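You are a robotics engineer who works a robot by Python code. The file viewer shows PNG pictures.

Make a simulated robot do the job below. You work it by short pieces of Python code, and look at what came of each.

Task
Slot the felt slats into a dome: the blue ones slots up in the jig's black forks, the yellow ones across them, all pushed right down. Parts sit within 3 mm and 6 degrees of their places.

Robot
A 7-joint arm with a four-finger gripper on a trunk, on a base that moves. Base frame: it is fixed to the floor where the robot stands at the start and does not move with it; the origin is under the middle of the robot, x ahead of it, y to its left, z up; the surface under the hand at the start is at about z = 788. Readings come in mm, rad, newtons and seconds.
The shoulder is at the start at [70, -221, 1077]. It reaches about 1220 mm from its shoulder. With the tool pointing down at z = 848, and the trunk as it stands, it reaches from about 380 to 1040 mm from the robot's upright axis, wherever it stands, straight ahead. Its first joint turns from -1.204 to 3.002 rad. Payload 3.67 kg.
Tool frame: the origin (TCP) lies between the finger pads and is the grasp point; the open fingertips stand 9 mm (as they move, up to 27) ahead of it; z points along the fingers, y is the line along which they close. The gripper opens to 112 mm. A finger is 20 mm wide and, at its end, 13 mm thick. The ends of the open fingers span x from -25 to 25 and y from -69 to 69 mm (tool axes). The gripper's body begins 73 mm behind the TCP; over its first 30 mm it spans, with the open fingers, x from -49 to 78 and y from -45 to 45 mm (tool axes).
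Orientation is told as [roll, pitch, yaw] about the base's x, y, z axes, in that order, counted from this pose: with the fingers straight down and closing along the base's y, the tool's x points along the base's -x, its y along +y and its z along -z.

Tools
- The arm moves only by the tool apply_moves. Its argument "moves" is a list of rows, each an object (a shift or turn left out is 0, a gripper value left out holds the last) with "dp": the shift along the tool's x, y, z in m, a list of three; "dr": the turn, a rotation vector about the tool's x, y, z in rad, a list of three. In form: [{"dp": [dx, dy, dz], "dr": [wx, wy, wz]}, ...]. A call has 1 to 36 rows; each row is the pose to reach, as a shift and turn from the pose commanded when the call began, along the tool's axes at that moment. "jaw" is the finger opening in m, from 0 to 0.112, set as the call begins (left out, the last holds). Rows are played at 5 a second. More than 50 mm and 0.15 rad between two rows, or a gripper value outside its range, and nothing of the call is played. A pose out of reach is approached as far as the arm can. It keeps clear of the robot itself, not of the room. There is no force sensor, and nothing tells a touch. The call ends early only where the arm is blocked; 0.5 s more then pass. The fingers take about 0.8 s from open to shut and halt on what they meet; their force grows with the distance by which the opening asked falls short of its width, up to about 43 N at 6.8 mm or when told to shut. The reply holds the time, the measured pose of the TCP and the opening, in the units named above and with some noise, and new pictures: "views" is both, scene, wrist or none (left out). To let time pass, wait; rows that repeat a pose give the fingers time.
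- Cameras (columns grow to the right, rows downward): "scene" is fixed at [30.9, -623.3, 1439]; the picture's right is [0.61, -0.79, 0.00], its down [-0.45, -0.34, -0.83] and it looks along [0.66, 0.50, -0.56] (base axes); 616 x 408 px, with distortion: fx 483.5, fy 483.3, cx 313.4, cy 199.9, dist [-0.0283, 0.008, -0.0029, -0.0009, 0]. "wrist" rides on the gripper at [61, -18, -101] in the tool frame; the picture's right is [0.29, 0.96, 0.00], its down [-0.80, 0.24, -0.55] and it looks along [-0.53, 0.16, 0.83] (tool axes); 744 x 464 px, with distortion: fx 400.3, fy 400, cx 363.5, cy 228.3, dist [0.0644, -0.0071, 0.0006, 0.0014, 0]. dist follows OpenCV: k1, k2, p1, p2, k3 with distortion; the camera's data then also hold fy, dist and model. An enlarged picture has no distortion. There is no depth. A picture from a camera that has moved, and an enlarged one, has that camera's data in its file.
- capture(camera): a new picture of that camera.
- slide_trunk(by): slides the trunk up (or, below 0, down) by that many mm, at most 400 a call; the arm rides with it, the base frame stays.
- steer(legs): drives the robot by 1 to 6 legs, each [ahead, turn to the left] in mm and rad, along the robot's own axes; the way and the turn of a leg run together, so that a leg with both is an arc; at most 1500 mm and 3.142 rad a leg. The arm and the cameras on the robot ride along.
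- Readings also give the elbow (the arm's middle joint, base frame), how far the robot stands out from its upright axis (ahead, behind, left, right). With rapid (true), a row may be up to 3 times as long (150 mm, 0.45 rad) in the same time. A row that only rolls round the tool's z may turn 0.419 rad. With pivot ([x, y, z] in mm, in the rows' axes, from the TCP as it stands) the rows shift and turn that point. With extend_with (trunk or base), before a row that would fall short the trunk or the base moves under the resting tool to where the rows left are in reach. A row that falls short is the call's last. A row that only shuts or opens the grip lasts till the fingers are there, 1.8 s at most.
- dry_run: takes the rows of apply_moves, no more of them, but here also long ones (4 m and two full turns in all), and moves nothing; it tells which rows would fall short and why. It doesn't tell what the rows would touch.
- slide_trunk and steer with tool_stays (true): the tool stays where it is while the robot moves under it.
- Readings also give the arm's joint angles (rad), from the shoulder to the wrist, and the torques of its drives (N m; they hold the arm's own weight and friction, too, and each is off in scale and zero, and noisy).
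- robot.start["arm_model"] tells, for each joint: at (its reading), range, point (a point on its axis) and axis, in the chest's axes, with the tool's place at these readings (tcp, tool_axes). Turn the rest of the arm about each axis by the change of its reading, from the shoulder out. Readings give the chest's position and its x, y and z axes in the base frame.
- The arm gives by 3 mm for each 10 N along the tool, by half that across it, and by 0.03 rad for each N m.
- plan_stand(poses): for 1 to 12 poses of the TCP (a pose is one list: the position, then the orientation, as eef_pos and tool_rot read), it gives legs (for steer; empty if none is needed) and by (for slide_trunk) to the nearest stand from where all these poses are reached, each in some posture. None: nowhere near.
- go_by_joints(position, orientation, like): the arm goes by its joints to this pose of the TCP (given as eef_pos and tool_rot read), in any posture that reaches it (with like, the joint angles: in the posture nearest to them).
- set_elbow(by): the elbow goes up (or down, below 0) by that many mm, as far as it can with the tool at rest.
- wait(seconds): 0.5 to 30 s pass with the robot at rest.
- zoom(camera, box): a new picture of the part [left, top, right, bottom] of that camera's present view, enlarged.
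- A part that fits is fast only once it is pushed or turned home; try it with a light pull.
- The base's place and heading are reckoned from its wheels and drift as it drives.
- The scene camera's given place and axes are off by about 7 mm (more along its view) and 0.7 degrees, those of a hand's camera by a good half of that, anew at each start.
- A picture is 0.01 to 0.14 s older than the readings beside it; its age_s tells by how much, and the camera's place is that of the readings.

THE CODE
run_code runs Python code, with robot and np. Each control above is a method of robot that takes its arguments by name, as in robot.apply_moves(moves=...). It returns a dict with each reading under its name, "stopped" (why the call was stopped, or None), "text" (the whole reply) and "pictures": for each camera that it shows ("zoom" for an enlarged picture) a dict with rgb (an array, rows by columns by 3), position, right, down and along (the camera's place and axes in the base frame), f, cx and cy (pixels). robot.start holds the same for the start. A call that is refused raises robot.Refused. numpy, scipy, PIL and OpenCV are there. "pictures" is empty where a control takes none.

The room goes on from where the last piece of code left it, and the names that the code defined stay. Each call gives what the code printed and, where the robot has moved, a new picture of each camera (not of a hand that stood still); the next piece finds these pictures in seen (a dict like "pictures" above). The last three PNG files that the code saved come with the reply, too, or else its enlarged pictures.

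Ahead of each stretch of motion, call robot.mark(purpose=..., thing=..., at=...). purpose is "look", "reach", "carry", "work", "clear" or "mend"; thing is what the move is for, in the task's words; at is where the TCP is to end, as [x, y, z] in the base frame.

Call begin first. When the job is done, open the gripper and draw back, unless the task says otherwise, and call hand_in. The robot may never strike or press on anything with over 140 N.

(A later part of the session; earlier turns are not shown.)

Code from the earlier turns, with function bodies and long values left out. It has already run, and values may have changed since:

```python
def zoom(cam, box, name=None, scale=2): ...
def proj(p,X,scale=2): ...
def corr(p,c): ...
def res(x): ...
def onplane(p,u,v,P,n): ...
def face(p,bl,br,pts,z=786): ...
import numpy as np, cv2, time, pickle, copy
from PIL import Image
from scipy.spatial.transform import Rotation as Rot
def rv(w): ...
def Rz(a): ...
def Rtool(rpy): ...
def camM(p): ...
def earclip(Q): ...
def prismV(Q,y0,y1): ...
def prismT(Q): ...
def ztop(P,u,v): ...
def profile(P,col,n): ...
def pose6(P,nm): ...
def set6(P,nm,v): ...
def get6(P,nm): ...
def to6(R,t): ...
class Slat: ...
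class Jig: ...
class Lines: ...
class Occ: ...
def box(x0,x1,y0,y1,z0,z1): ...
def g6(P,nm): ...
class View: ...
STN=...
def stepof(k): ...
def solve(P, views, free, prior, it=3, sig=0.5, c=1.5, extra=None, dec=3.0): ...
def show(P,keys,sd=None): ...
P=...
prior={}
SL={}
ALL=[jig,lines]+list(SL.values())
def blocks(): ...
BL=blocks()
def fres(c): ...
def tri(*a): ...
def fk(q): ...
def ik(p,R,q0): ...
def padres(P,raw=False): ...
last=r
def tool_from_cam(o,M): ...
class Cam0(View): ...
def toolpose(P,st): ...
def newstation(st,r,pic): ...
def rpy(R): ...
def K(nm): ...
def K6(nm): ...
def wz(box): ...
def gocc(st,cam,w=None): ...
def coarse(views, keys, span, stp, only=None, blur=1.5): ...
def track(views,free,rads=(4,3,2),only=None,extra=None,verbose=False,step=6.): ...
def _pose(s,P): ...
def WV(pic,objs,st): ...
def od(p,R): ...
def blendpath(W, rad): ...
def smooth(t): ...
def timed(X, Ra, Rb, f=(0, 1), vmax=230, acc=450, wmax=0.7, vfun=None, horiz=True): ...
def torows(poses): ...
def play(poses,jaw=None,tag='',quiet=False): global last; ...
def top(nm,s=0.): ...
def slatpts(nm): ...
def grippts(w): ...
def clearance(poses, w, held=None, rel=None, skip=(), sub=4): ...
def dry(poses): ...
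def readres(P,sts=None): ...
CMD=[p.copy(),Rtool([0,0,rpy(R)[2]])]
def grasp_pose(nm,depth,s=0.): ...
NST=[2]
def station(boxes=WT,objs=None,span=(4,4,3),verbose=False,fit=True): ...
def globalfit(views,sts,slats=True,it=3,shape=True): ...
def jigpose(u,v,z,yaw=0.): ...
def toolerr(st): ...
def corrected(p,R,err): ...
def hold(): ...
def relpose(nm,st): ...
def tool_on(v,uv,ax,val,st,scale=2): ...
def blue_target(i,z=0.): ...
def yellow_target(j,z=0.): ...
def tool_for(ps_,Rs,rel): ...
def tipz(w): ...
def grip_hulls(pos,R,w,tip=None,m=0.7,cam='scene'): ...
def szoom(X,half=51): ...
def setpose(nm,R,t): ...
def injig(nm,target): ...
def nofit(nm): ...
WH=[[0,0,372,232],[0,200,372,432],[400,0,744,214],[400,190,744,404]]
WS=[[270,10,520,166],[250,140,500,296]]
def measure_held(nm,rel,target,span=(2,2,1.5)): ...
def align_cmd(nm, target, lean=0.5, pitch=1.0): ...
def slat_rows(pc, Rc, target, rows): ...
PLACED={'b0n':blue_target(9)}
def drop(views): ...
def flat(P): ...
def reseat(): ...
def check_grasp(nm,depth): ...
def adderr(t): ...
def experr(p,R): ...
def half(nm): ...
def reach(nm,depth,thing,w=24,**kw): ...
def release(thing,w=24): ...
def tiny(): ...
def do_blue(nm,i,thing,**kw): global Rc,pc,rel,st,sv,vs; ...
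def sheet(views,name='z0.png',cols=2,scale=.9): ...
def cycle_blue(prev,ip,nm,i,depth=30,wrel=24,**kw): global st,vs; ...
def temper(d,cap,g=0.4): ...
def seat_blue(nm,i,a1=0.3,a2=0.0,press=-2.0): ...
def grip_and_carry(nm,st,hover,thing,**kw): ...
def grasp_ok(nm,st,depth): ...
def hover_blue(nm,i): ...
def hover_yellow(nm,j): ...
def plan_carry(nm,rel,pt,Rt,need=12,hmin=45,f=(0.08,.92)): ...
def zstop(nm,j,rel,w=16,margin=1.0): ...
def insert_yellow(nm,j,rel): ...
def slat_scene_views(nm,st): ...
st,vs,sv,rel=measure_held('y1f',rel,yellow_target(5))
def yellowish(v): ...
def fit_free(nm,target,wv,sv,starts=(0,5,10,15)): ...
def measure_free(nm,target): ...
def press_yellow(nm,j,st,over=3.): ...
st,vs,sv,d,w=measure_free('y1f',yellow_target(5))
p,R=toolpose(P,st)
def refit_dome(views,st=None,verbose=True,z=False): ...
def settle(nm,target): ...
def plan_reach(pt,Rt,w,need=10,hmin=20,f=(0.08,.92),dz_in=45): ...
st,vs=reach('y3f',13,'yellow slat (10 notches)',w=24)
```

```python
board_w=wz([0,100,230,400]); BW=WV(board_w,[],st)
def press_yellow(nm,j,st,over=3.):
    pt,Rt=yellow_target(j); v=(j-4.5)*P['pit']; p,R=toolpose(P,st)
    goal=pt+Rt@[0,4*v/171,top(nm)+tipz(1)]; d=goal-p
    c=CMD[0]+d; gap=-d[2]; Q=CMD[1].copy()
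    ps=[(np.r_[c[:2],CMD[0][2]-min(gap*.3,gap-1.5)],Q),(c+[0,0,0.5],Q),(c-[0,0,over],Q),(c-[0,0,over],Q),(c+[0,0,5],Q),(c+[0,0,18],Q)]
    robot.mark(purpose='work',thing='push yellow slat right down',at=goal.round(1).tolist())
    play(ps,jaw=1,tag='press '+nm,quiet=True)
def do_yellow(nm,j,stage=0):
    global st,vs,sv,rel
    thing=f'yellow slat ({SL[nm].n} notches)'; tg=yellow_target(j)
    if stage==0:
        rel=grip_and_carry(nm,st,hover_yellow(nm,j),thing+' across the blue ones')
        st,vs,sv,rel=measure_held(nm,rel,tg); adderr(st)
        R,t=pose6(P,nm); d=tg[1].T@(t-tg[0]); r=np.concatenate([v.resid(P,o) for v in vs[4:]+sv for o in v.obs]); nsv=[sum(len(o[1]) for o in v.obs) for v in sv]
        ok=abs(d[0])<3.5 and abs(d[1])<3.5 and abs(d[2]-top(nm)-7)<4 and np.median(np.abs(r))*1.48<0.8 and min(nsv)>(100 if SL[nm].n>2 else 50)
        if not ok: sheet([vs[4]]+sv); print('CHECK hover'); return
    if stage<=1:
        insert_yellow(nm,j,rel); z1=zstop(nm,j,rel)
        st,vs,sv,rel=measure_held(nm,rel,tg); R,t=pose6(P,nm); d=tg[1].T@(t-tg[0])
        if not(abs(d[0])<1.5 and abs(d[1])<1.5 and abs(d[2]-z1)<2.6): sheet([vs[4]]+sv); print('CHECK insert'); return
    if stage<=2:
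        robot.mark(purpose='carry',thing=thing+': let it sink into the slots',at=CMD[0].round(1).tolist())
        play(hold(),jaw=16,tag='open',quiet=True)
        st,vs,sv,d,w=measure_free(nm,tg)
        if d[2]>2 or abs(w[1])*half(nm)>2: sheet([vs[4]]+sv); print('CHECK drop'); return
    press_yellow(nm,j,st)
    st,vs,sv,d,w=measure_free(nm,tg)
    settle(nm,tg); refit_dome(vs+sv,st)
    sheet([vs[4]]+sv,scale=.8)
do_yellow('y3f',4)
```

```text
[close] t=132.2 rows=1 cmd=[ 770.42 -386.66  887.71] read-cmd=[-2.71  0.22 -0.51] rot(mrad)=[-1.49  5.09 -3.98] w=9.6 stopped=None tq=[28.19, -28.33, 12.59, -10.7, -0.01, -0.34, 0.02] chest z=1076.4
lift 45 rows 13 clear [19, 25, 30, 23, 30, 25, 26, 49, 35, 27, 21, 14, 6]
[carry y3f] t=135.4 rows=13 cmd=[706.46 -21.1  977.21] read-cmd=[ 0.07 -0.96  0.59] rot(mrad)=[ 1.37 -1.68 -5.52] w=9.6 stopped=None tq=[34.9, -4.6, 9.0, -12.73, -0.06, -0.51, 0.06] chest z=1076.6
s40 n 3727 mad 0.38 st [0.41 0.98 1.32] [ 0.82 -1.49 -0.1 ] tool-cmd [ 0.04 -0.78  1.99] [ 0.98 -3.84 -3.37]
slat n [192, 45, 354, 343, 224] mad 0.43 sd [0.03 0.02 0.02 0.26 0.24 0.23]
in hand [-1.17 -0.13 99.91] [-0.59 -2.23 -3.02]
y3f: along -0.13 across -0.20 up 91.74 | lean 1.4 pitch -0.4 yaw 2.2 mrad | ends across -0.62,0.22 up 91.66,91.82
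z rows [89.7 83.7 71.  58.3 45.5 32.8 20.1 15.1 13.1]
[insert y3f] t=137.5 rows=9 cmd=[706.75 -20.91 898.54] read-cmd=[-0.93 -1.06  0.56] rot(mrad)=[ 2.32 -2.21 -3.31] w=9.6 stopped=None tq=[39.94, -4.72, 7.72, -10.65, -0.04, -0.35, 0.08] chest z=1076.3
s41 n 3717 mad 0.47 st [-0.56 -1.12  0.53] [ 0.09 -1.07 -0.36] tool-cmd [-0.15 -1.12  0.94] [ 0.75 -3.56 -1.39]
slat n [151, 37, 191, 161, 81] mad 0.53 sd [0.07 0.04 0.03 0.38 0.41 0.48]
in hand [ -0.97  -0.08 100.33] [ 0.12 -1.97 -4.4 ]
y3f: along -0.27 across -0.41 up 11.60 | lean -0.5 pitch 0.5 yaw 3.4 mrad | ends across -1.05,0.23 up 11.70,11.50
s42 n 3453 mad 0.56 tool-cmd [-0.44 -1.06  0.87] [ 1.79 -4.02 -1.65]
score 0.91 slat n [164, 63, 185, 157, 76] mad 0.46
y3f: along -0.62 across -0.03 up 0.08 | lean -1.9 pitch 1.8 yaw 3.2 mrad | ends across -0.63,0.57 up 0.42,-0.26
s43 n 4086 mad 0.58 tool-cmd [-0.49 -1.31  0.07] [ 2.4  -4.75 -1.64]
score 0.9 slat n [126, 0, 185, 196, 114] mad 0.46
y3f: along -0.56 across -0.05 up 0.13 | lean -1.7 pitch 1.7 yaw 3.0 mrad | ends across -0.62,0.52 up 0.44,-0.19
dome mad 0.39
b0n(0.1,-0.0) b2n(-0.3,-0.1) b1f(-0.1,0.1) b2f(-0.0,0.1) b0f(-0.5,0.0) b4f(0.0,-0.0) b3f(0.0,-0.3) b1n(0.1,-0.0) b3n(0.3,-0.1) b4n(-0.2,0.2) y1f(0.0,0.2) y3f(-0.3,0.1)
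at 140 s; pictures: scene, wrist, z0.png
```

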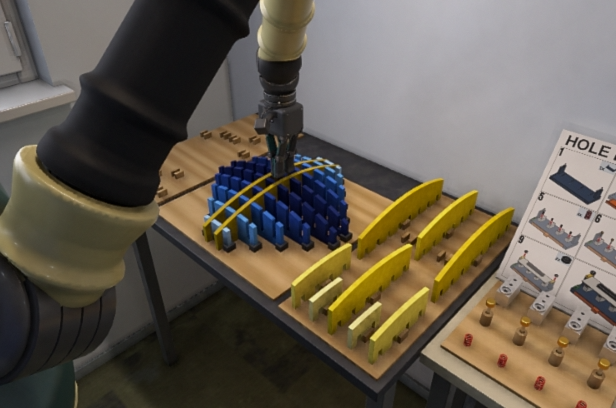

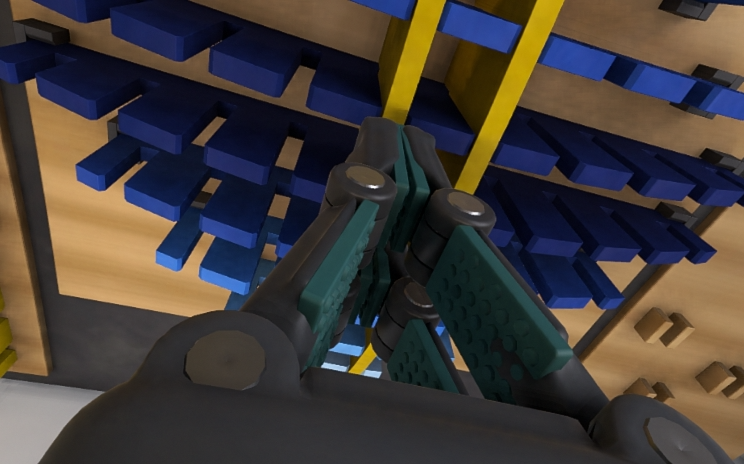

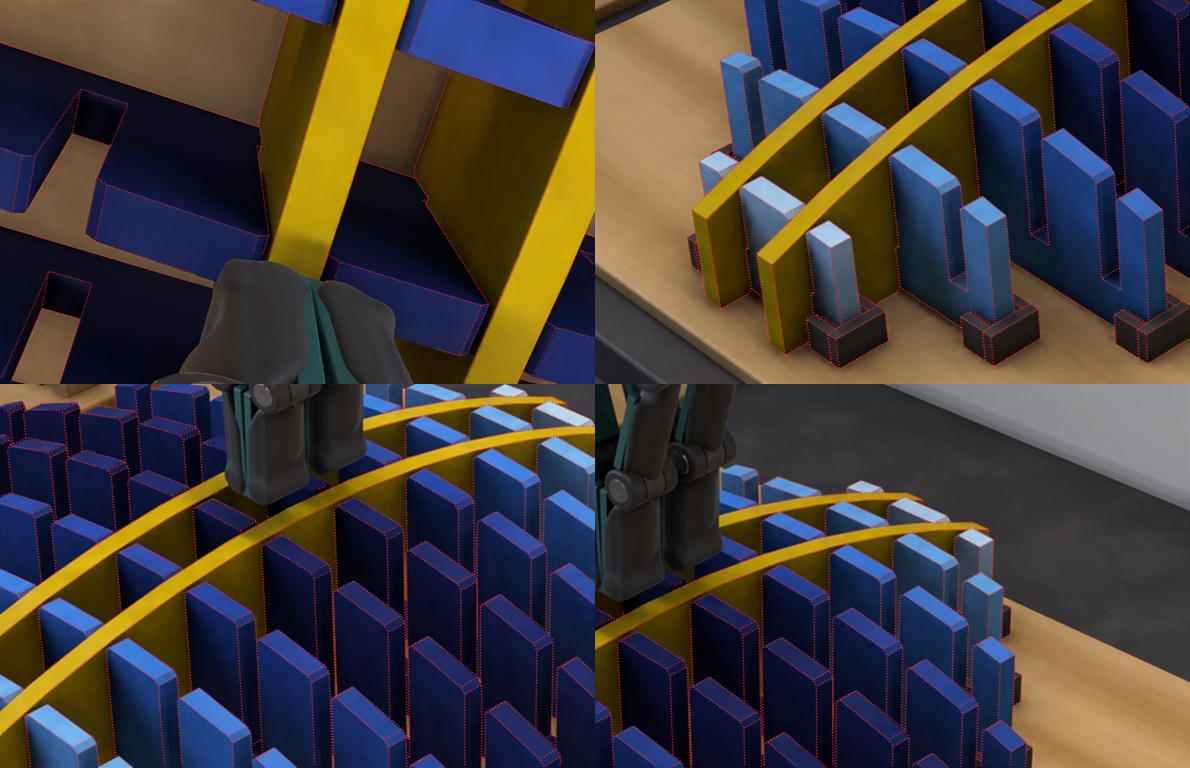

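```python
def cycle_yellow(nm,j,depth):
    global st,vs
    st,vs=reach(nm,depth,f'yellow slat ({SL[nm].n} notches)',w=24,hmin=14)
    if not grasp_ok(nm,st,depth): sheet(vs[:2]); print('CHECK GRASP'); return
    do_yellow(nm,j)
cycle_yellow('y0f',6,12.5)
```

```text
lift 14 rows 10 clear [18, 30, 43, 51, 61, 55, 42, 17, 5, 5]
[reach y0f] t=142.3 rows=10 cmd=[ 821.94 -262.17  884.86] read-cmd=[-0.99 -3.7  -0.26] rot(mrad)=[ 1.16  3.26 -6.17] w=23.9 stopped=None tq=[37.61, -19.53, 11.45, -10.71, 0.17, -0.22, 0.09] chest z=1076.4
s44 n 1580 mad 0.46 st [ 0.89 -0.62  0.14] [-0.4   0.83 -1.04] tool-cmd [ 0.26 -2.85 -0.31] [ 1.07  3.31 -3.45]
tool - grasp [ 0.49 -1.14  1.14] [ 0.91  4.03 -0.84]
[close] t=143.1 rows=2 cmd=[ 822.01 -261.5   884.86] read-cmd=[-0.67 -2.66  0.14] rot(mrad)=[ 2.16  3.16 -6.18] w=9.1 stopped=None tq=[37.1, -18.82, 9.82, -10.69, 0.2, -0.38, 0.06] chest z=1076.5
lift 45 rows 13 clear [29, 29, 29, 36, 52, 38, 28, 22, 18, 18, 17, 12, 5]
[carry y0f] t=146.3 rows=13 cmd=[715.7   54.56 971.27] read-cmd=[-1.2  -1.86  0.03] rot(mrad)=[ 2.63 -0.62 -5.62] w=9.1 stopped=None tq=[39.63, -0.39, 8.36, -12.12, 0.23, -0.29, 0.09] chest z=1076.7
s45 n 3265 mad 0.36 st [-0.3   0.65  0.95] [ 0.48 -0.37 -0.17] tool-cmd [-1.14 -1.02  0.58] [ 2.64 -1.52 -3.45]
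slat n [190, 40, 359, 257] mad 0.39 sd [0.03 0.02 0.03 0.31 0.35 0.3 ]
in hand [ 0.69 -0.62 97.04] [ 6.19 -2.48 -2.81]
y0f: along -2.14 across -0.93 up 87.27 | lean -4.1 pitch 0.6 yaw 2.0 mrad | ends across -1.24,-0.62 up 87.37,87.17
z rows [85.3 79.3 64.8 50.3 35.8 21.3 16.3 14.3]
[insert y0f] t=148.3 rows=8 cmd=[717.15  54.68 898.31] read-cmd=[-0.16 -1.67 -1.01] rot(mrad)=[-0.15  0.31 -3.59] w=9.1 stopped=None tq=[40.52, -0.41, 6.52, -11.13, -0.04, -0.21, 0.08] chest z=1077.6
s46 n 2997 mad 0.89 st [-0.75  0.72  0.91] [1.39 1.25 0.28] tool-cmd [-0.15 -0.92  0.45] [ 0.12  0.08 -0.89]
slat n [158, 43, 152, 105] mad 0.46 sd [0.07 0.05 0.04 0.52 0.5  0.52]
in hand [ 0.9  -0.56 97.24] [ 6.15 -2.17 -3.3 ]
y0f: along -0.02 across -0.36 up 13.98 | lean -3.9 pitch 1.6 yaw 3.0 mrad | ends across -0.83,0.10 up 14.23,13.73
s47 n 3000 mad 0.88 tool-cmd [-0.09 -1.37  0.04] [ 1.01 -0.63 -0.78]
score 0.9 slat n [146, 51, 118, 78] mad 0.37
y0f: along -0.04 across -0.25 up -0.18 | lean 0.6 pitch 0.8 yaw 2.9 mrad | ends across -0.70,0.19 up -0.06,-0.30
s48 n 3423 mad 0.86 tool-cmd [-0.31 -0.1   0.04] [ 2.14  0.04 -1.58]
score 0.87 slat n [123, 0, 154, 115] mad 0.46
y0f: along 0.01 across -0.28 up -0.12 | lean 0.5 pitch 0.2 yaw 2.4 mrad | ends across -0.65,0.08 up -0.09,-0.15
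dome mad 0.39
b0n(0.2,0.1) b2n(-0.1,0.0) b1f(-0.0,0.1) b2f(0.0,0.0) b0f(0.1,-0.2) b4f(0.2,-0.2) b3f(0.3,-0.3) b1n(0.4,-0.2) b3n(0.5,-0.2) b4n(-0.1,0.0) y1f(0.2,0.3) y3f(-0.1,0.2) y0f(-0.1,-0.5)
at 151 s; pictures: scene, wrist, z0.png
```

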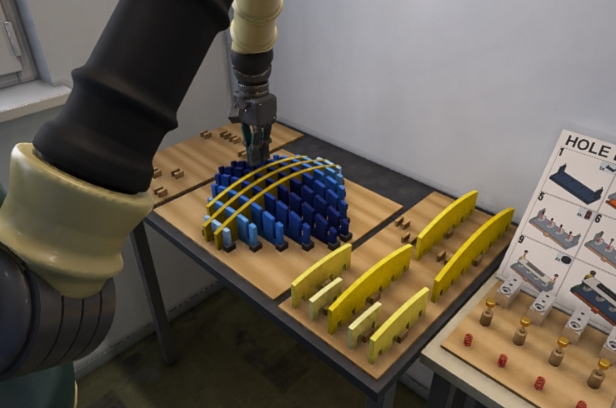

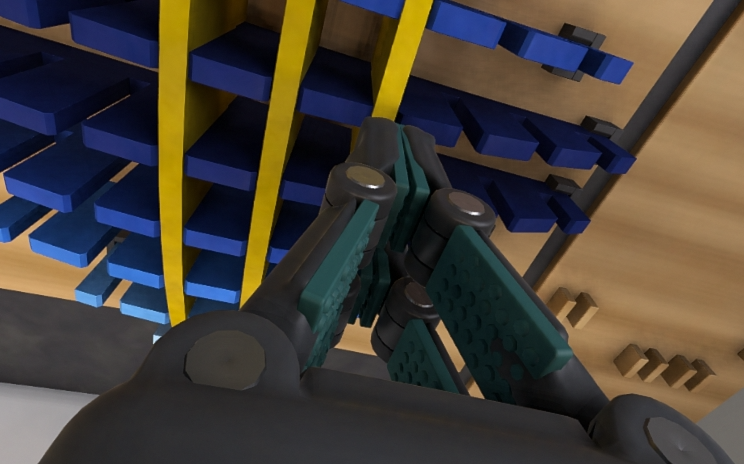

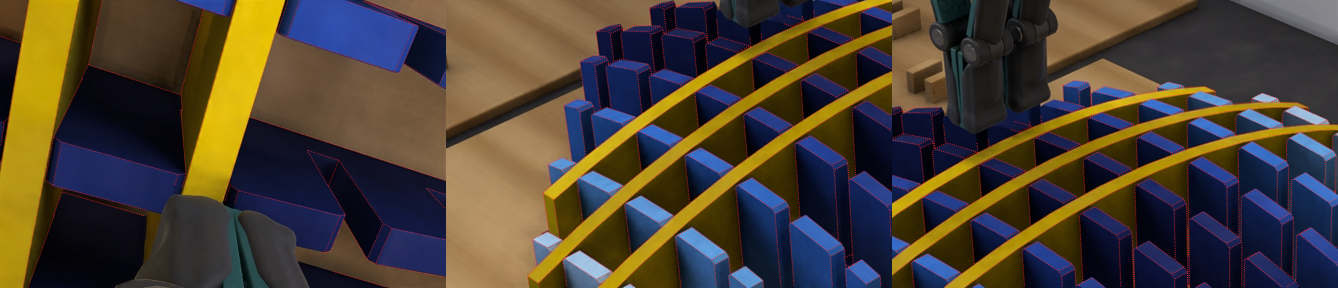

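```python
cycle_yellow('y2f',7,12)
```

```text
lift 14 rows 14 clear [16, 27, 37, 40, 40, 48, 56, 71, 79, 54, 40, 15, 5, 5]
[reach y2f] t=153.8 rows=14 cmd=[ 850.57 -351.64  878.16] read-cmd=[-3.1  -0.74 -1.36] rot(mrad)=[ 0.67  2.18 -3.02] w=23.7 stopped=None tq=[36.98, -23.34, 11.74, -10.83, 0.01, -0.27, 0.14] chest z=1077.2
s49 n 577 mad 0.34 st [ 1.64 -0.33  0.7 ] [ 0.01  0.39 -0.08] tool-cmd [-0.46 -2.04 -1.6 ] [ 1.02  1.73 -4.11]
tool - grasp [-0.29 -0.08 -0.71] [ 1.4  -0.41 -0.7 ]
[close] t=154.3 rows=1 cmd=[ 850.57 -351.64  878.16] read-cmd=[-1.8  -1.23 -1.76] rot(mrad)=[ 0.67  2.18 -3.02] w=9.2 stopped=None tq=[36.15, -23.59, 12.88, -11.49, 0.09, -0.06, -0.04] chest z=1077.2
lift 45 rows 15 clear [30, 30, 28, 36, 62, 55, 40, 27, 18, 13, 12, 12, 14, 13, 6]
[carry y2f] t=157.7 rows=15 cmd=[720.31  92.76 957.  ] read-cmd=[-1.79 -1.33  1.3 ] rot(mrad)=[ 3.18 -0.99 -3.12] w=9.2 stopped=None tq=[39.62, 1.75, 7.81, -12.79, 0.2, -0.41, 0.02] chest z=1076.2
s50 n 3406 mad 0.36 st [-0.93  0.91 -0.21] [0.76 0.15 1.93] tool-cmd [-0.8  -0.94  0.49] [ 3.52 -0.86 -3.1 ]
slat n [199, 49, 321, 269] mad 0.37 sd [0.03 0.02 0.03 0.33 0.43 0.36]
in hand [-0.81 -0.56 88.47] [ 5.45  1.   -2.82]
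y2f: along 0.48 across -0.45 up 81.47 | lean -4.1 pitch 1.2 yaw 2.9 mrad | ends across -0.78,-0.12 up 81.60,81.34
z rows [79.5 73.5 61.3 49.2 37.1 24.9 19.9 17.9]
[insert y2f] t=159.7 rows=8 cmd=[720.08  92.8  893.45] read-cmd=[ 0.43 -0.36  1.65] rot(mrad)=[0.43 0.48 0.77] w=9.2 stopped=None tq=[41.69, 3.27, 7.1, -12.32, 0.06, -0.28, -0.04] chest z=1076.4
s51 n 2759 mad 0.76 st [-0.23  0.36 -0.2 ] [ 2.54 -1.71  2.84] tool-cmd [ 0.19 -0.74  1.33] [ 2.99 -0.94  1.5 ]
slat n [172, 43, 135, 102] mad 0.31 sd [0.07 0.04 0.04 0.49 0.57 0.47]
in hand [-0.11 -0.61 87.98] [ 4.73  3.39 -3.58]
y2f: along 0.63 across 0.02 up 19.26 | lean -1.0 pitch 2.2 yaw 5.4 mrad | ends across -0.59,0.63 up 19.51,19.00
s52 n 2793 mad 0.79 tool-cmd [ 0.48 -1.01  1.01] [ 3.71 -0.45  1.44]
score 0.86 slat n [157, 49, 102, 77] mad 0.24
y2f: along -0.86 across -0.08 up 0.19 | lean 2.2 pitch 2.3 yaw 4.1 mrad | ends across -0.55,0.38 up 0.45,-0.07
s53 n 3289 mad 0.79 tool-cmd [ 0.01 -1.2   0.65] [ 4.76 -0.07  0.75]
score 0.87 slat n [121, 0, 141, 117] mad 0.3
y2f: along -0.79 across -0.09 up 0.24 | lean 2.7 pitch 1.5 yaw 3.0 mrad | ends across -0.42,0.25 up 0.40,0.07
dome mad 0.4
b0n(0.3,-0.0) b2n(-0.2,-0.2) b1f(-0.7,-0.0) b2f(-0.4,0.0) b0f(-0.3,-0.2) b4f(-0.2,-0.3) b3f(-0.1,-0.3) b1n(0.0,-0.2) b3n(0.5,-0.2) b4n(-0.1,0.0) y1f(0.2,0.1) y3f(-0.2,0.3) y0f(-0.0,0.1) y2f(-0.4,0.2)
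at 162 s; pictures: scene, wrist, z0.png
```

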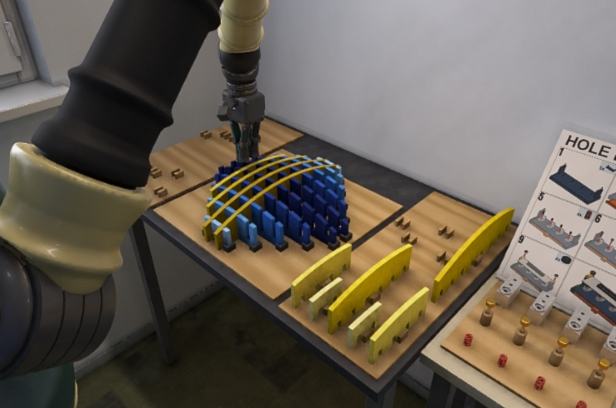

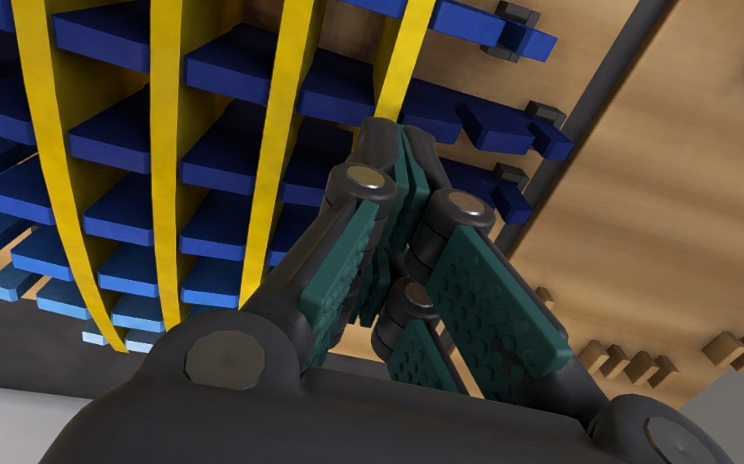

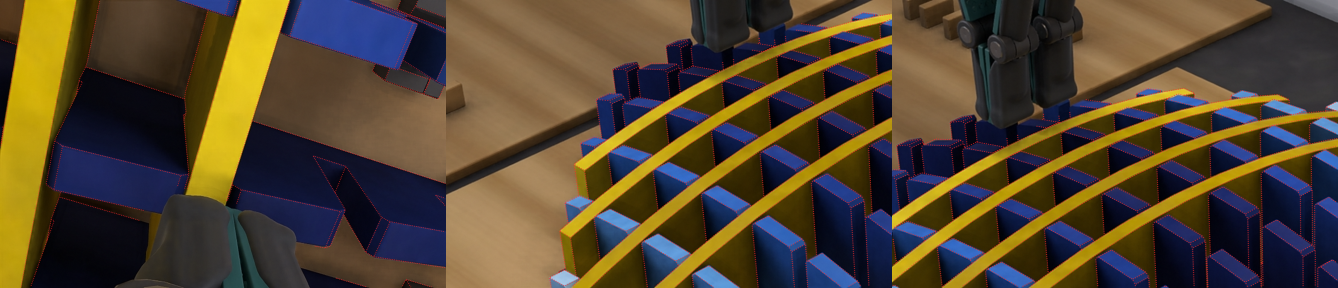

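```python
plan_carry.__defaults__=(14,45,(0.08,.92))
plan_reach.__defaults__=(13,20,(0.08,.92),45)
cycle_yellow('y0n',8,10)
```

```text
lift 14 rows 12 clear [13, 22, 27, 29, 29, 32, 41, 52, 42, 19, 5, 5]
[reach y0n] t=164.7 rows=12 cmd=[ 564.81 -234.75  869.37] read-cmd=[-3.18 -0.94  1.03] rot(mrad)=[ 2.48  1.21 -1.91] w=24.1 stopped=None tq=[22.82, -15.67, 5.41, -7.33, 0.01, -0.22, -0.13] chest z=1077.9
s54 n 1744 mad 0.43 st [-0.17 -1.53  0.02] [ 0.33  0.21 -1.08] tool-cmd [-1.54 -1.78  0.82] [ 3.66  1.39 -2.12]
tool - grasp [-1.31 -0.42  1.07] [3.15 1.31 0.66]
[close] t=165.2 rows=1 cmd=[ 564.81 -234.75  869.37] read-cmd=[-2.78 -1.14  0.63] rot(mrad)=[ 2.48  1.21 -0.91] w=9.2 stopped=None tq=[21.76, -16.36, 6.25, -7.96, 0.11, -0.29, 0.07] chest z=1077.8
lift 99 rows 14 clear [23, 31, 36, 55, 42, 29, 20, 15, 14, 14, 17, 21, 13, 5]
[carry y0n] t=168.7 rows=14 cmd=[723.32 130.71 940.66] read-cmd=[ 0.42  0.06 -0.76] rot(mrad)=[-0.57  3.26 -2.86] w=9.2 stopped=None tq=[41.41, 10.0, 1.7, -12.53, 0.13, -0.38, 0.13] chest z=1077.7
s55 n 2866 mad 0.35 st [ 0.5   0.27 -0.3 ] [ 1.35 -0.59  1.39] tool-cmd [ 0.76  0.65 -0.47] [ 0.68  2.74 -2.26]
slat n [196, 42, 254] mad 0.46 sd [0.04 0.03 0.05 0.39 0.87 0.46]
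in hand [-1.22  0.16 81.97] [-7.16  1.23 -3.02]
y0n: along 0.85 across 1.63 up 70.67 | lean 4.5 pitch 5.9 yaw 3.7 mrad | ends across 1.35,1.91 up 71.12,70.23
z rows [68.7 62.7 49.5 36.3 23.  18.  16. ]
[insert y0n] t=170.4 rows=7 cmd=[722.41 130.08 886.03] read-cmd=[-0.55 -0.84  1.27] rot(mrad)=[0.22 0.   2.79] w=9.2 stopped=None tq=[41.65, 9.55, 2.36, -12.27, -0.07, -0.41, 0.08] chest z=1077.7
s56 n 2340 mad 0.74 st [-0.2   0.72  0.93] [ 3.25 -1.63  1.57] tool-cmd [-0.23 -0.46  1.28] [ 3.99 -2.66  2.72]
slat n [164, 42, 93] mad 0.51 sd [0.09 0.04 0.06 0.6  1.14 0.58]
in hand [-1.32  0.2  82.33] [-6.28  3.3  -3.55]
y0n: along 0.13 across -0.19 up 17.45 | lean 4.3 pitch -2.9 yaw 5.5 mrad | ends across -0.61,0.23 up 17.22,17.67
s57 n 2414 mad 0.7 tool-cmd [-0.68  0.2   0.86] [ 3.69 -2.47  2.74]
score 0.96 slat n [173, 50, 66] mad 0.3
y0n: along -0.65 across 0.33 up -0.10 | lean -0.6 pitch 2.6 yaw 4.7 mrad | ends across -0.03,0.69 up 0.09,-0.30
s58 n 2710 mad 0.7 tool-cmd [-1.05 -1.29  1.38] [ 6.5  -2.51  1.72]
score 0.95 slat n [118, 0, 92] mad 0.43
y0n: along -0.42 across 0.48 up -0.18 | lean 6.7 pitch 1.3 yaw 3.1 mrad | ends across 0.24,0.72 up -0.08,-0.28
dome mad 0.39
b0n(0.1,0.2) b2n(-0.3,-0.2) b1f(-0.8,0.1) b2f(-0.0,0.3) b0f(0.1,0.1) b4f(0.3,-0.0) b3f(0.3,-0.1) b1n(-0.1,-0.0) b3n(0.4,-0.2) b4n(0.0,0.0) y1f(-0.0,0.4) y3f(-0.1,0.4) y0f(0.1,0.0) y2f(-0.3,0.2) y0n(-0.5,0.1)
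at 173 s; pictures: scene, wrist, z0.png
```

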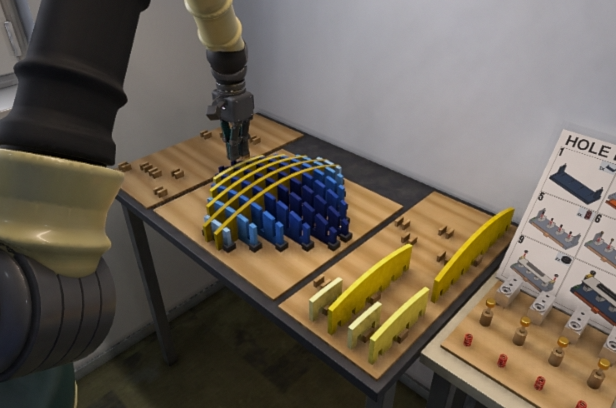

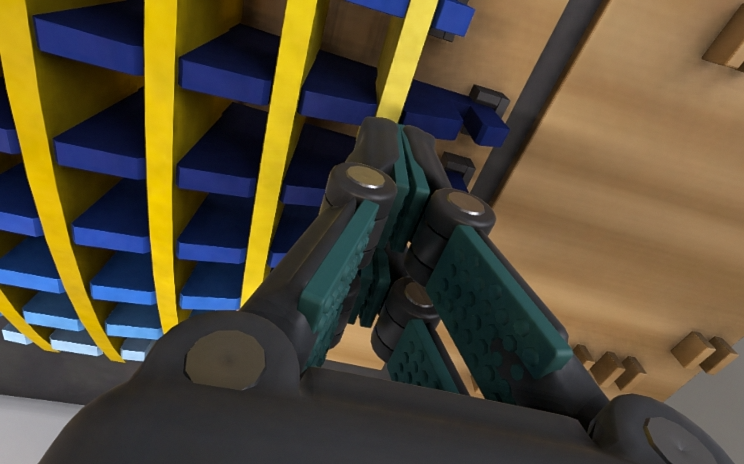

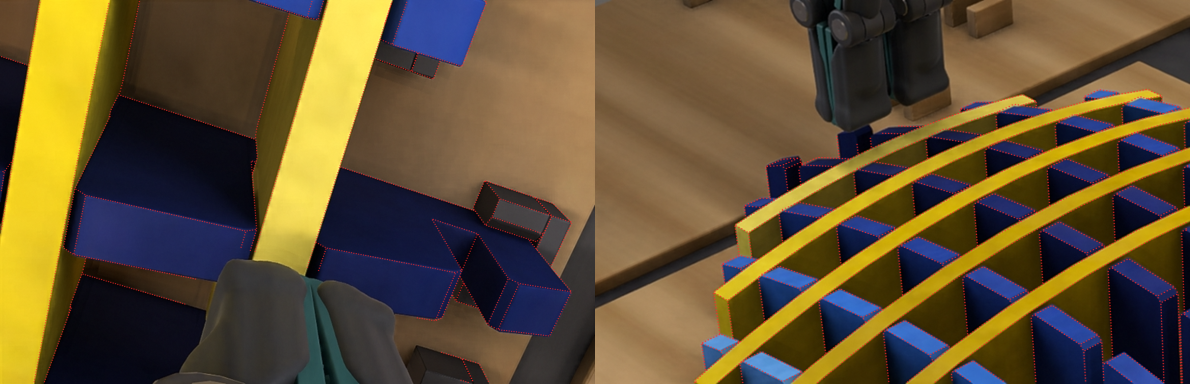

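```python
cycle_yellow('y1n',9,10)
```

```text
lift 32 rows 15 clear [12, 20, 29, 27, 27, 27, 30, 36, 46, 63, 60, 30, 15, 5, 5]
[reach y1n] t=176.2 rows=15 cmd=[ 523.77 -273.13  854.47] read-cmd=[-2.07 -0.45  0.93] rot(mrad)=[-0.72 -0.21  1.28] w=23.9 stopped=None tq=[21.95, -11.2, 1.57, -6.97, 0.14, -0.23, -0.14] chest z=1078.0
s59 n 1143 mad 0.68 st [-0.78 -0.12  0.74] [ 0.61 -1.54 -0.32] tool-cmd [-0.68 -0.35  0.48] [-0.28 -3.07 -0.66]
tool - grasp [ 0.63  1.49 -0.27] [-3.25 -4.8   1.49]
[close] t=177.2 rows=2 cmd=[ 523.68 -273.96  854.47] read-cmd=[-1.88  0.18 -0.27] rot(mrad)=[-0.72 -0.21  1.28] w=9.4 stopped=None tq=[22.29, -12.52, 2.01, -6.04, 0.1, -0.35, 0.01] chest z=1078.0
lift 99 rows 16 clear [21, 22, 30, 51, 69, 46, 32, 23, 16, 14, 14, 17, 24, 27, 13, 5]
[carry y1n] t=180.9 rows=16 cmd=[728.26 167.25 912.22] read-cmd=[-0.06 -1.36  0.88] rot(mrad)=[-2.76  2.8  -0.16] w=9.4 stopped=None tq=[41.35, 13.4, -1.47, -13.89, 0.08, -0.2, 0.17] chest z=1077.9
s60 n 2425 mad 0.42 st [-0.31 -0.15 -0.47] [0.41 0.64 1.71] tool-cmd [-0.26  0.02  0.79] [-0.86  1.66 -0.52]
slat n [140, 38, 117] mad 0.45 sd [0.03 0.04 0.09 0.66 0.73 0.85]
in hand [ 1.6  -0.88 66.83] [14.33  4.32 -3.79]
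y1n: along -1.20 across -1.30 up 58.63 | lean -16.3 pitch -0.6 yaw 5.4 mrad | ends across -1.50,-1.09 up 58.61,58.65
z rows [56.6 50.6 38.4 26.2 21.2 19.2]
[insert y1n] t=182.4 rows=6 cmd=[729.17 167.17 872.78] read-cmd=[ 0.52 -0.07  0.32] rot(mrad)=[-1.25  2.02 -4.66] w=9.4 stopped=None tq=[43.81, 12.75, -1.28, -12.49, 0.09, -0.15, 0.16] chest z=1077.9
s61 n 1893 mad 0.7 st [-1.26  1.54  0.69] [-0.81  0.21 -1.33] tool-cmd [ 0.26  0.49 -0.31] [-1.78  0.91 -4.34]
slat n [141, 36, 34] mad 0.47 sd [0.04 0.04 0.13 0.79 0.79 0.9 ]
in hand [ 1.6  -0.89 66.7 ] [13.96  3.93 -3.29]
y1n: along 0.19 across -0.05 up 18.21 | lean -5.4 pitch -1.2 yaw -4.3 mrad | ends across 0.11,-0.22 up 18.17,18.26
s62 n 1846 mad 0.65 tool-cmd [0.46 0.5  0.65] [-2.    0.46 -4.18]
score 0.91 slat n [149, 45, 18] mad 0.26
y1n: along 0.04 across -0.18 up 0.15 | lean -4.1 pitch -1.6 yaw -2.5 mrad | ends across -0.08,-0.27 up 0.08,0.21
s63 n 2174 mad 0.76 tool-cmd [-0.21  0.75 -0.26] [-1.46  1.21 -3.93]
score 0.91 slat n [109, 0, 45] mad 0.4
y1n: along 0.00 across -0.22 up 0.11 | lean -3.2 pitch -0.5 yaw -4.0 mrad | ends across -0.07,-0.38 up 0.09,0.13
dome mad 0.4
b0n(0.7,0.2) b2n(0.1,-0.3) b1f(-0.5,-0.3) b2f(0.1,0.0) b0f(0.4,0.1) b4f(0.2,-0.1) b3f(0.1,-0.1) b1n(0.0,-0.2) b3n(0.6,-0.3) b4n(0.0,0.0) y1f(0.6,0.2) y3f(0.5,0.1) y0f(-0.0,0.0) y2f(-0.2,-0.2) y0n(-0.2,-0.2) y1n(-0.1,-0.3)
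at 185 s; pictures: scene, wrist, z0.png
```

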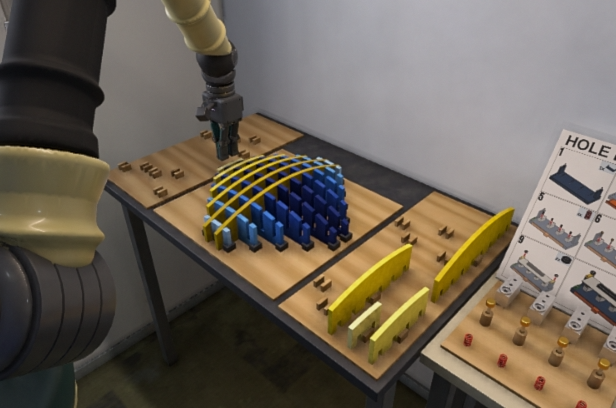

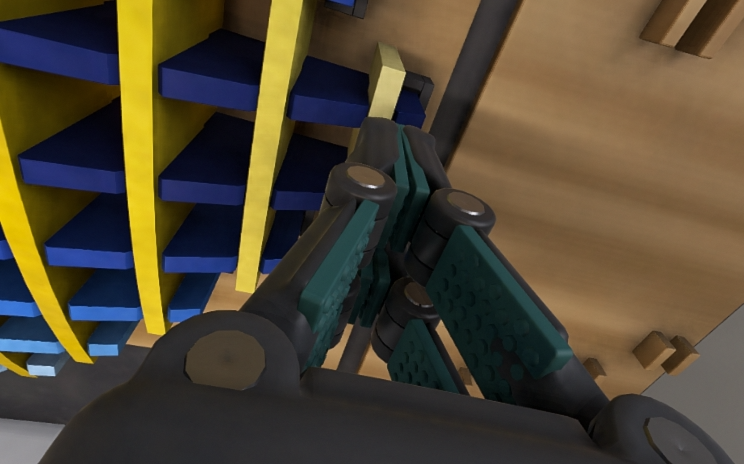

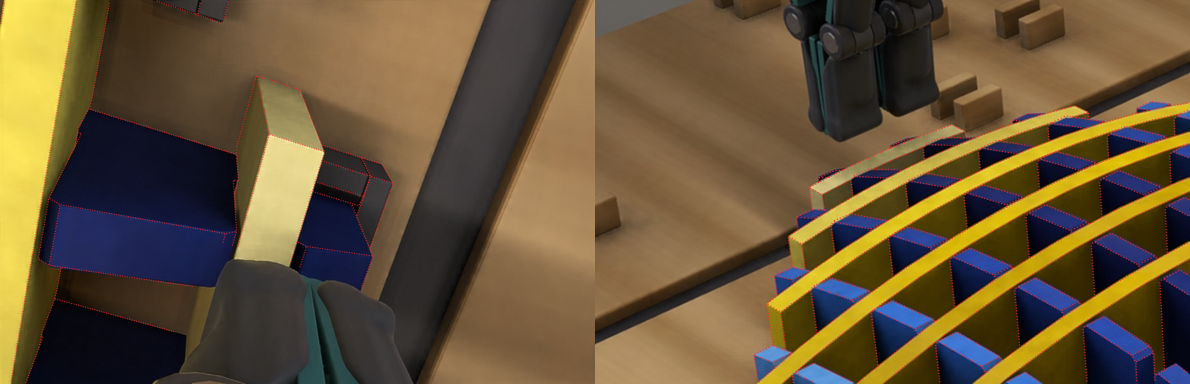

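```python
zb_=zoom('scene',[470,110,616,300]); vb=View(zb_,'scene',[])
a=cv2.resize(board_w['rgb'],(744,464)); b=np.zeros((464,616,3),np.uint8); b[:411]=zb_['rgb']
Image.fromarray(np.hstack([a,b])).save('z0.png')
```

```text
at 185 s; pictures: z0.png
```

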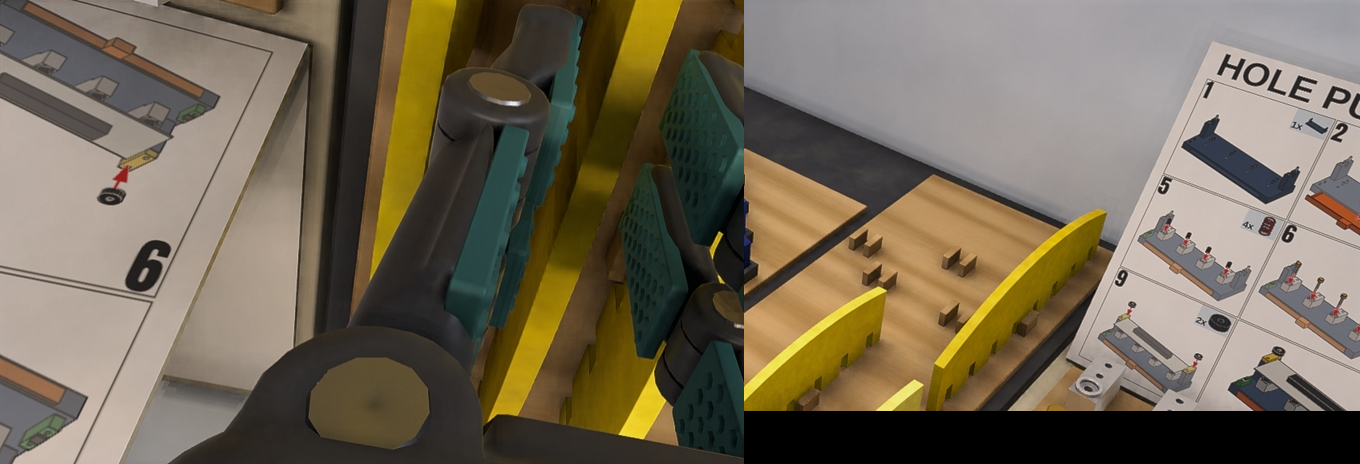

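```python
def plane(v,a,b):
    o,d1=v.ray(P,*a,1); _,d2=v.ray(P,*b,1); n=np.cross(d1,d2); return o,n/np.linalg.norm(n)
o1,n1=plane(BW,(307,44),(124,463))
for uv in[(1066-744,357),(1212-744,41)]:
    o,d=vb.ray(P,*uv,1); print(o+d*((o1-o)@n1)/(d@n1))
print(grasp_pose('y4f',12.5)[0])
q,er=ik(Rz(-.271)@(grasp_pose('y4f',12.5)[0]-[0,0,1077.3]),Rtool([0,0,-.107-.271]),STN['s39']['q']); print(fk(q)[2]@Rz(.271).T+[0,0,1077])
tiny()
```

```text
[ 792.1  -485.96  784.53]
[ 946.12 -500.72 1043.31]
[ 803.53 -435.28  883.42]
[[ 103.63 -112.26 1077.1 ]
 [ 126.48 -194.44 1077.2 ]
 [ 200.45 -299.83 1165.19]
 [ 404.15 -539.06 1352.65]
 [ 546.17 -521.96 1285.69]
 [ 803.49 -435.31 1104.62]
 [ 803.47 -435.3  1049.62]]
at 185 s; pictures: z0.png
```

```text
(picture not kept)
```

```python
cycle_yellow('y4f',3,12.5)
```

```text
lift 14 rows 19 clear [10, 22, 45, 51, 47, 46, 46, 46, 51, 60, 72, 82, 89, 82, 54, 39, 15, 5, 5]
[reach y4f] t=189.0 rows=19 cmd=[ 804.02 -433.48  884.32] read-cmd=[-1.47 -2.02  1.98] rot(mrad)=[ 0.62 -1.42 -3.13] w=24.1 stopped=None tq=[34.44, -21.99, 2.44, -13.6, 0.22, -0.24, 0.07] chest z=1077.7
s64 n 216 mad 0.25 st [ 0.77 -0.85 -1.15] [ 0.05 -2.04  1.22] tool-cmd [-3.02 -1.66  1.27] [ 0.45 -2.14 -3.49]
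tool - grasp [-2.52 -0.14  2.17] [ 1.91 -5.73  0.63]
[close] t=189.6 rows=1 cmd=[ 804.02 -433.48  884.32] read-cmd=[-1.47 -1.62  1.88] rot(mrad)=[ 0.62 -1.42 -3.13] w=9.4 stopped=None tq=[34.83, -22.5, 3.03, -13.11, 0.31, -0.45, 0.17] chest z=1077.7
lift 45 rows 14 clear [32, 32, 32, 39, 30, 29, 42, 66, 54, 39, 28, 21, 12, 5]
[carry y4f] t=192.8 rows=14 cmd=[700.99 -58.67 971.68] read-cmd=[-1.   -1.24  1.22] rot(mrad)=[ 3.13 -2.04 -2.12] w=9.4 stopped=None tq=[34.25, 1.08, 0.13, -12.31, 0.18, -0.27, -0.03] chest z=1077.8
s65 n 3485 mad 0.48 st [-1.24 -0.36  0.53] [-2.46 -1.06  0.43] tool-cmd [ 0.31 -0.47  1.14] [ 2.64 -3.62 -1.85]
slat n [191, 41, 346, 238] mad 0.42 sd [0.03 0.02 0.03 0.29 0.35 0.28]
in hand [ 0.43 -0.59 99.19] [ 5.72  7.49 -1.73]
y4f: along -2.06 across -0.08 up 86.07 | lean -4.1 pitch 0.9 yaw 3.0 mrad | ends across -0.55,0.38 up 86.21,85.94
z rows [84.1 78.1 63.3 48.6 33.9 19.1 14.1 12.1]
[insert y4f] t=194.5 rows=8 cmd=[702.29 -59.04 897.75] read-cmd=[-0.5  -1.36  8.05] rot(mrad)=[ 2.39 -1.09 -1.07] w=9.4 stopped=None tq=[25.26, 1.81, -0.79, -6.61, 0.14, -0.05, 0.04] chest z=1077.7
s66 n 2962 mad 0.58 st [ 0.03 -0.1   0.27] [-0.2  -1.76  0.54] tool-cmd [-0.83 -0.69  8.44] [ 0.91 -3.98  0.83]
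slat n [164, 41, 188, 103] mad 0.46 sd [0.06 0.03 0.04 0.37 0.52 0.46]
in hand [ 0.49 -0.7  99.14] [ 7.24  8.72 -2.1 ]
y4f: along -1.77 across -0.65 up 19.50 | lean -4.4 pitch 0.7 yaw 3.1 mrad | ends across -1.11,-0.18 up 19.61,19.40
CHECK insert
at 194 s; pictures: scene, wrist, z0.png
```

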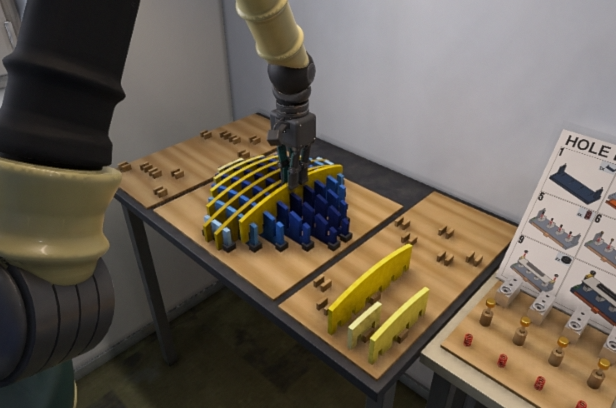

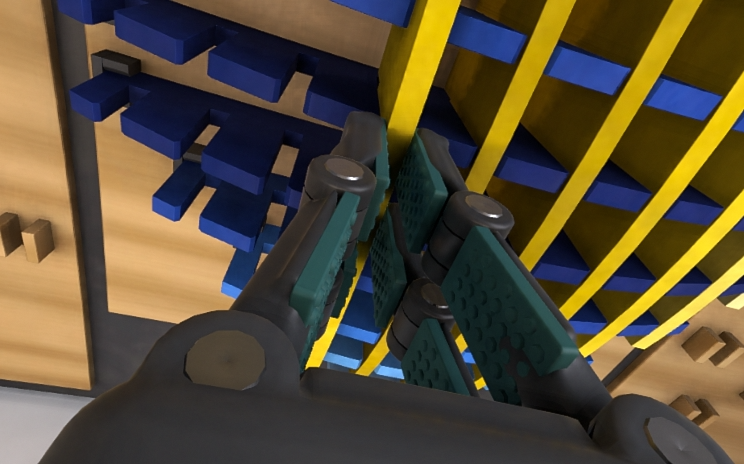

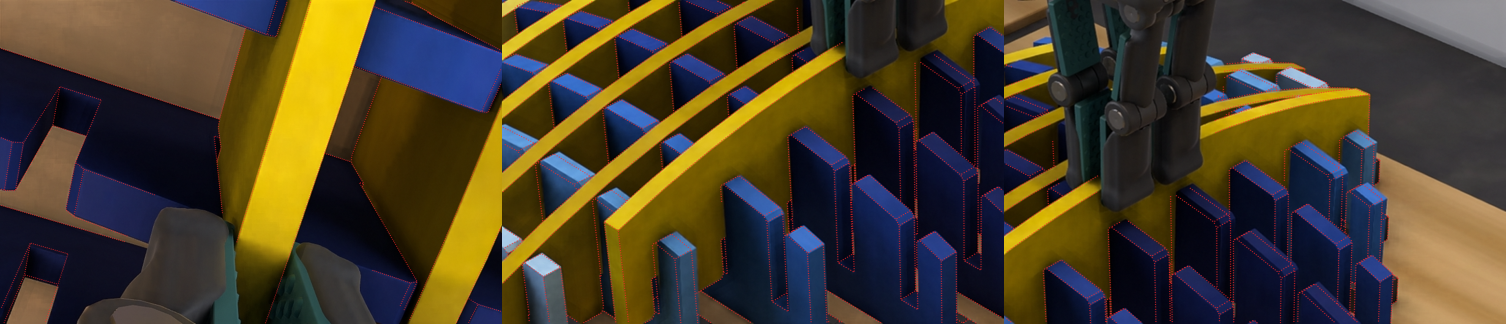

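```python
tg=yellow_target(3); ex=tg[1][:,0]; ey=tg[1][:,1]; c0=CMD[0].copy(); Q=CMD[1].copy()
robot.mark(purpose='mend',thing='yellow slat (8 notches): line its notches up',at=(c0+ex*1.6).round(1).tolist())
ps=[(c0+ex*a+ey*b+[0,0,z],Q) for a,b,z in[(0,0,6),(0.6,.2,9),(1.6,.3,9),(1.6,.3,7),(1.6,.3,3.5),(1.6,.3,1)]]
play(ps,tag='mend y4f')
st,vs,sv,rel=measure_held('y4f',rel,tg)
sheet([vs[4]]+sv)
```

```text
[mend y4f] t=196.0 rows=6 cmd=[703.91 -58.91 898.75] read-cmd=[-0.63 -0.18 -0.05] rot(mrad)=[0.61 1.11 0.92] w=9.4 stopped=None tq=[37.87, 1.09, -0.42, -12.25, 0.14, -0.43, -0.19] chest z=1076.5
s67 n 3154 mad 0.72 st [ 0.3  -0.65 -0.09] [-1.85 -2.84  0.4 ] tool-cmd [-0.58 -0.69  0.09] [-1.6  -2.23  1.53]
slat n [154, 40, 169, 109] mad 0.51 sd [0.07 0.04 0.04 0.38 0.54 0.56]
in hand [ 0.76 -0.63 99.39] [ 7.33  9.52 -3.74]
y4f: along -0.34 across -0.52 up 11.90 | lean -7.2 pitch 3.0 yaw 5.4 mrad | ends across -1.34,0.30 up 12.36,11.45
at 196 s; pictures: scene, wrist, z0.png
```

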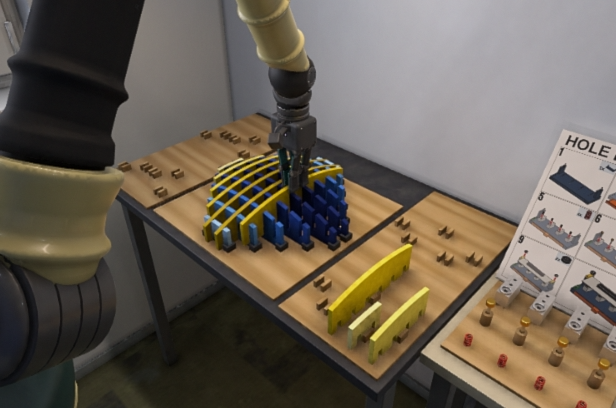

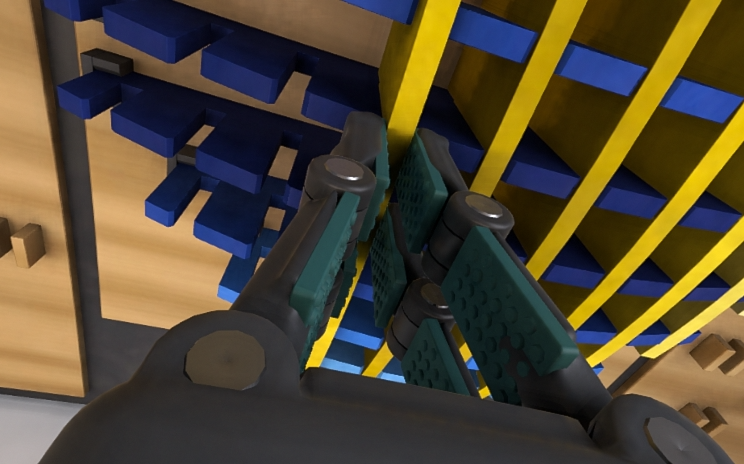

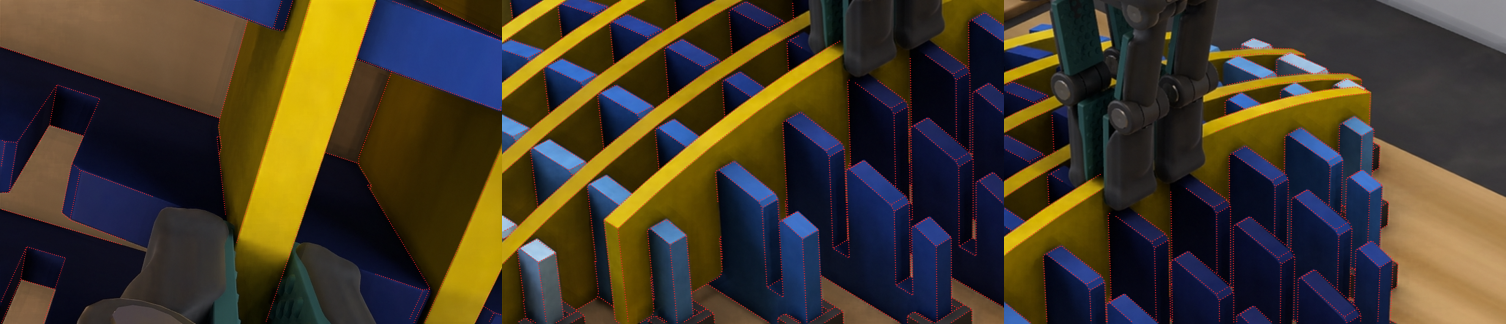

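```python
do_yellow('y4f',3,stage=2)
```

```text
s68 n 3086 mad 0.71 tool-cmd [-0.6  -0.63  0.38] [-0.84 -2.44  1.49]
score 0.96 slat n [159, 48, 168, 106] mad 0.41
y4f: along -0.64 across -0.35 up -0.14 | lean -4.5 pitch 2.0 yaw 4.8 mrad | ends across -1.08,0.37 up 0.17,-0.45
s69 n 3480 mad 0.68 tool-cmd [-0.12 -0.66  0.07] [-0.44 -1.8   1.6 ]
score 0.98 slat n [126, 0, 198, 144] mad 0.36
y4f: along -0.49 across -0.37 up -0.08 | lean -3.5 pitch 0.8 yaw 2.6 mrad | ends across -0.76,0.02 up 0.04,-0.20
dome mad 0.38
b0n(0.1,0.0) b2n(-0.0,-0.4) b1f(-0.1,-0.2) b2f(0.0,0.1) b0f(0.1,0.1) b4f(0.1,0.0) b3f(0.1,-0.0) b1n(0.3,-0.0) b3n(0.4,-0.1) b4n(-0.0,0.2) y1f(-0.5,-0.2) y3f(0.4,-0.2) y0f(0.3,-0.0) y2f(0.1,-0.2) y0n(0.6,-0.3) y1n(0.8,-0.0) y4f(-0.4,-0.2)
at 198 s; pictures: scene, wrist, z0.png
```

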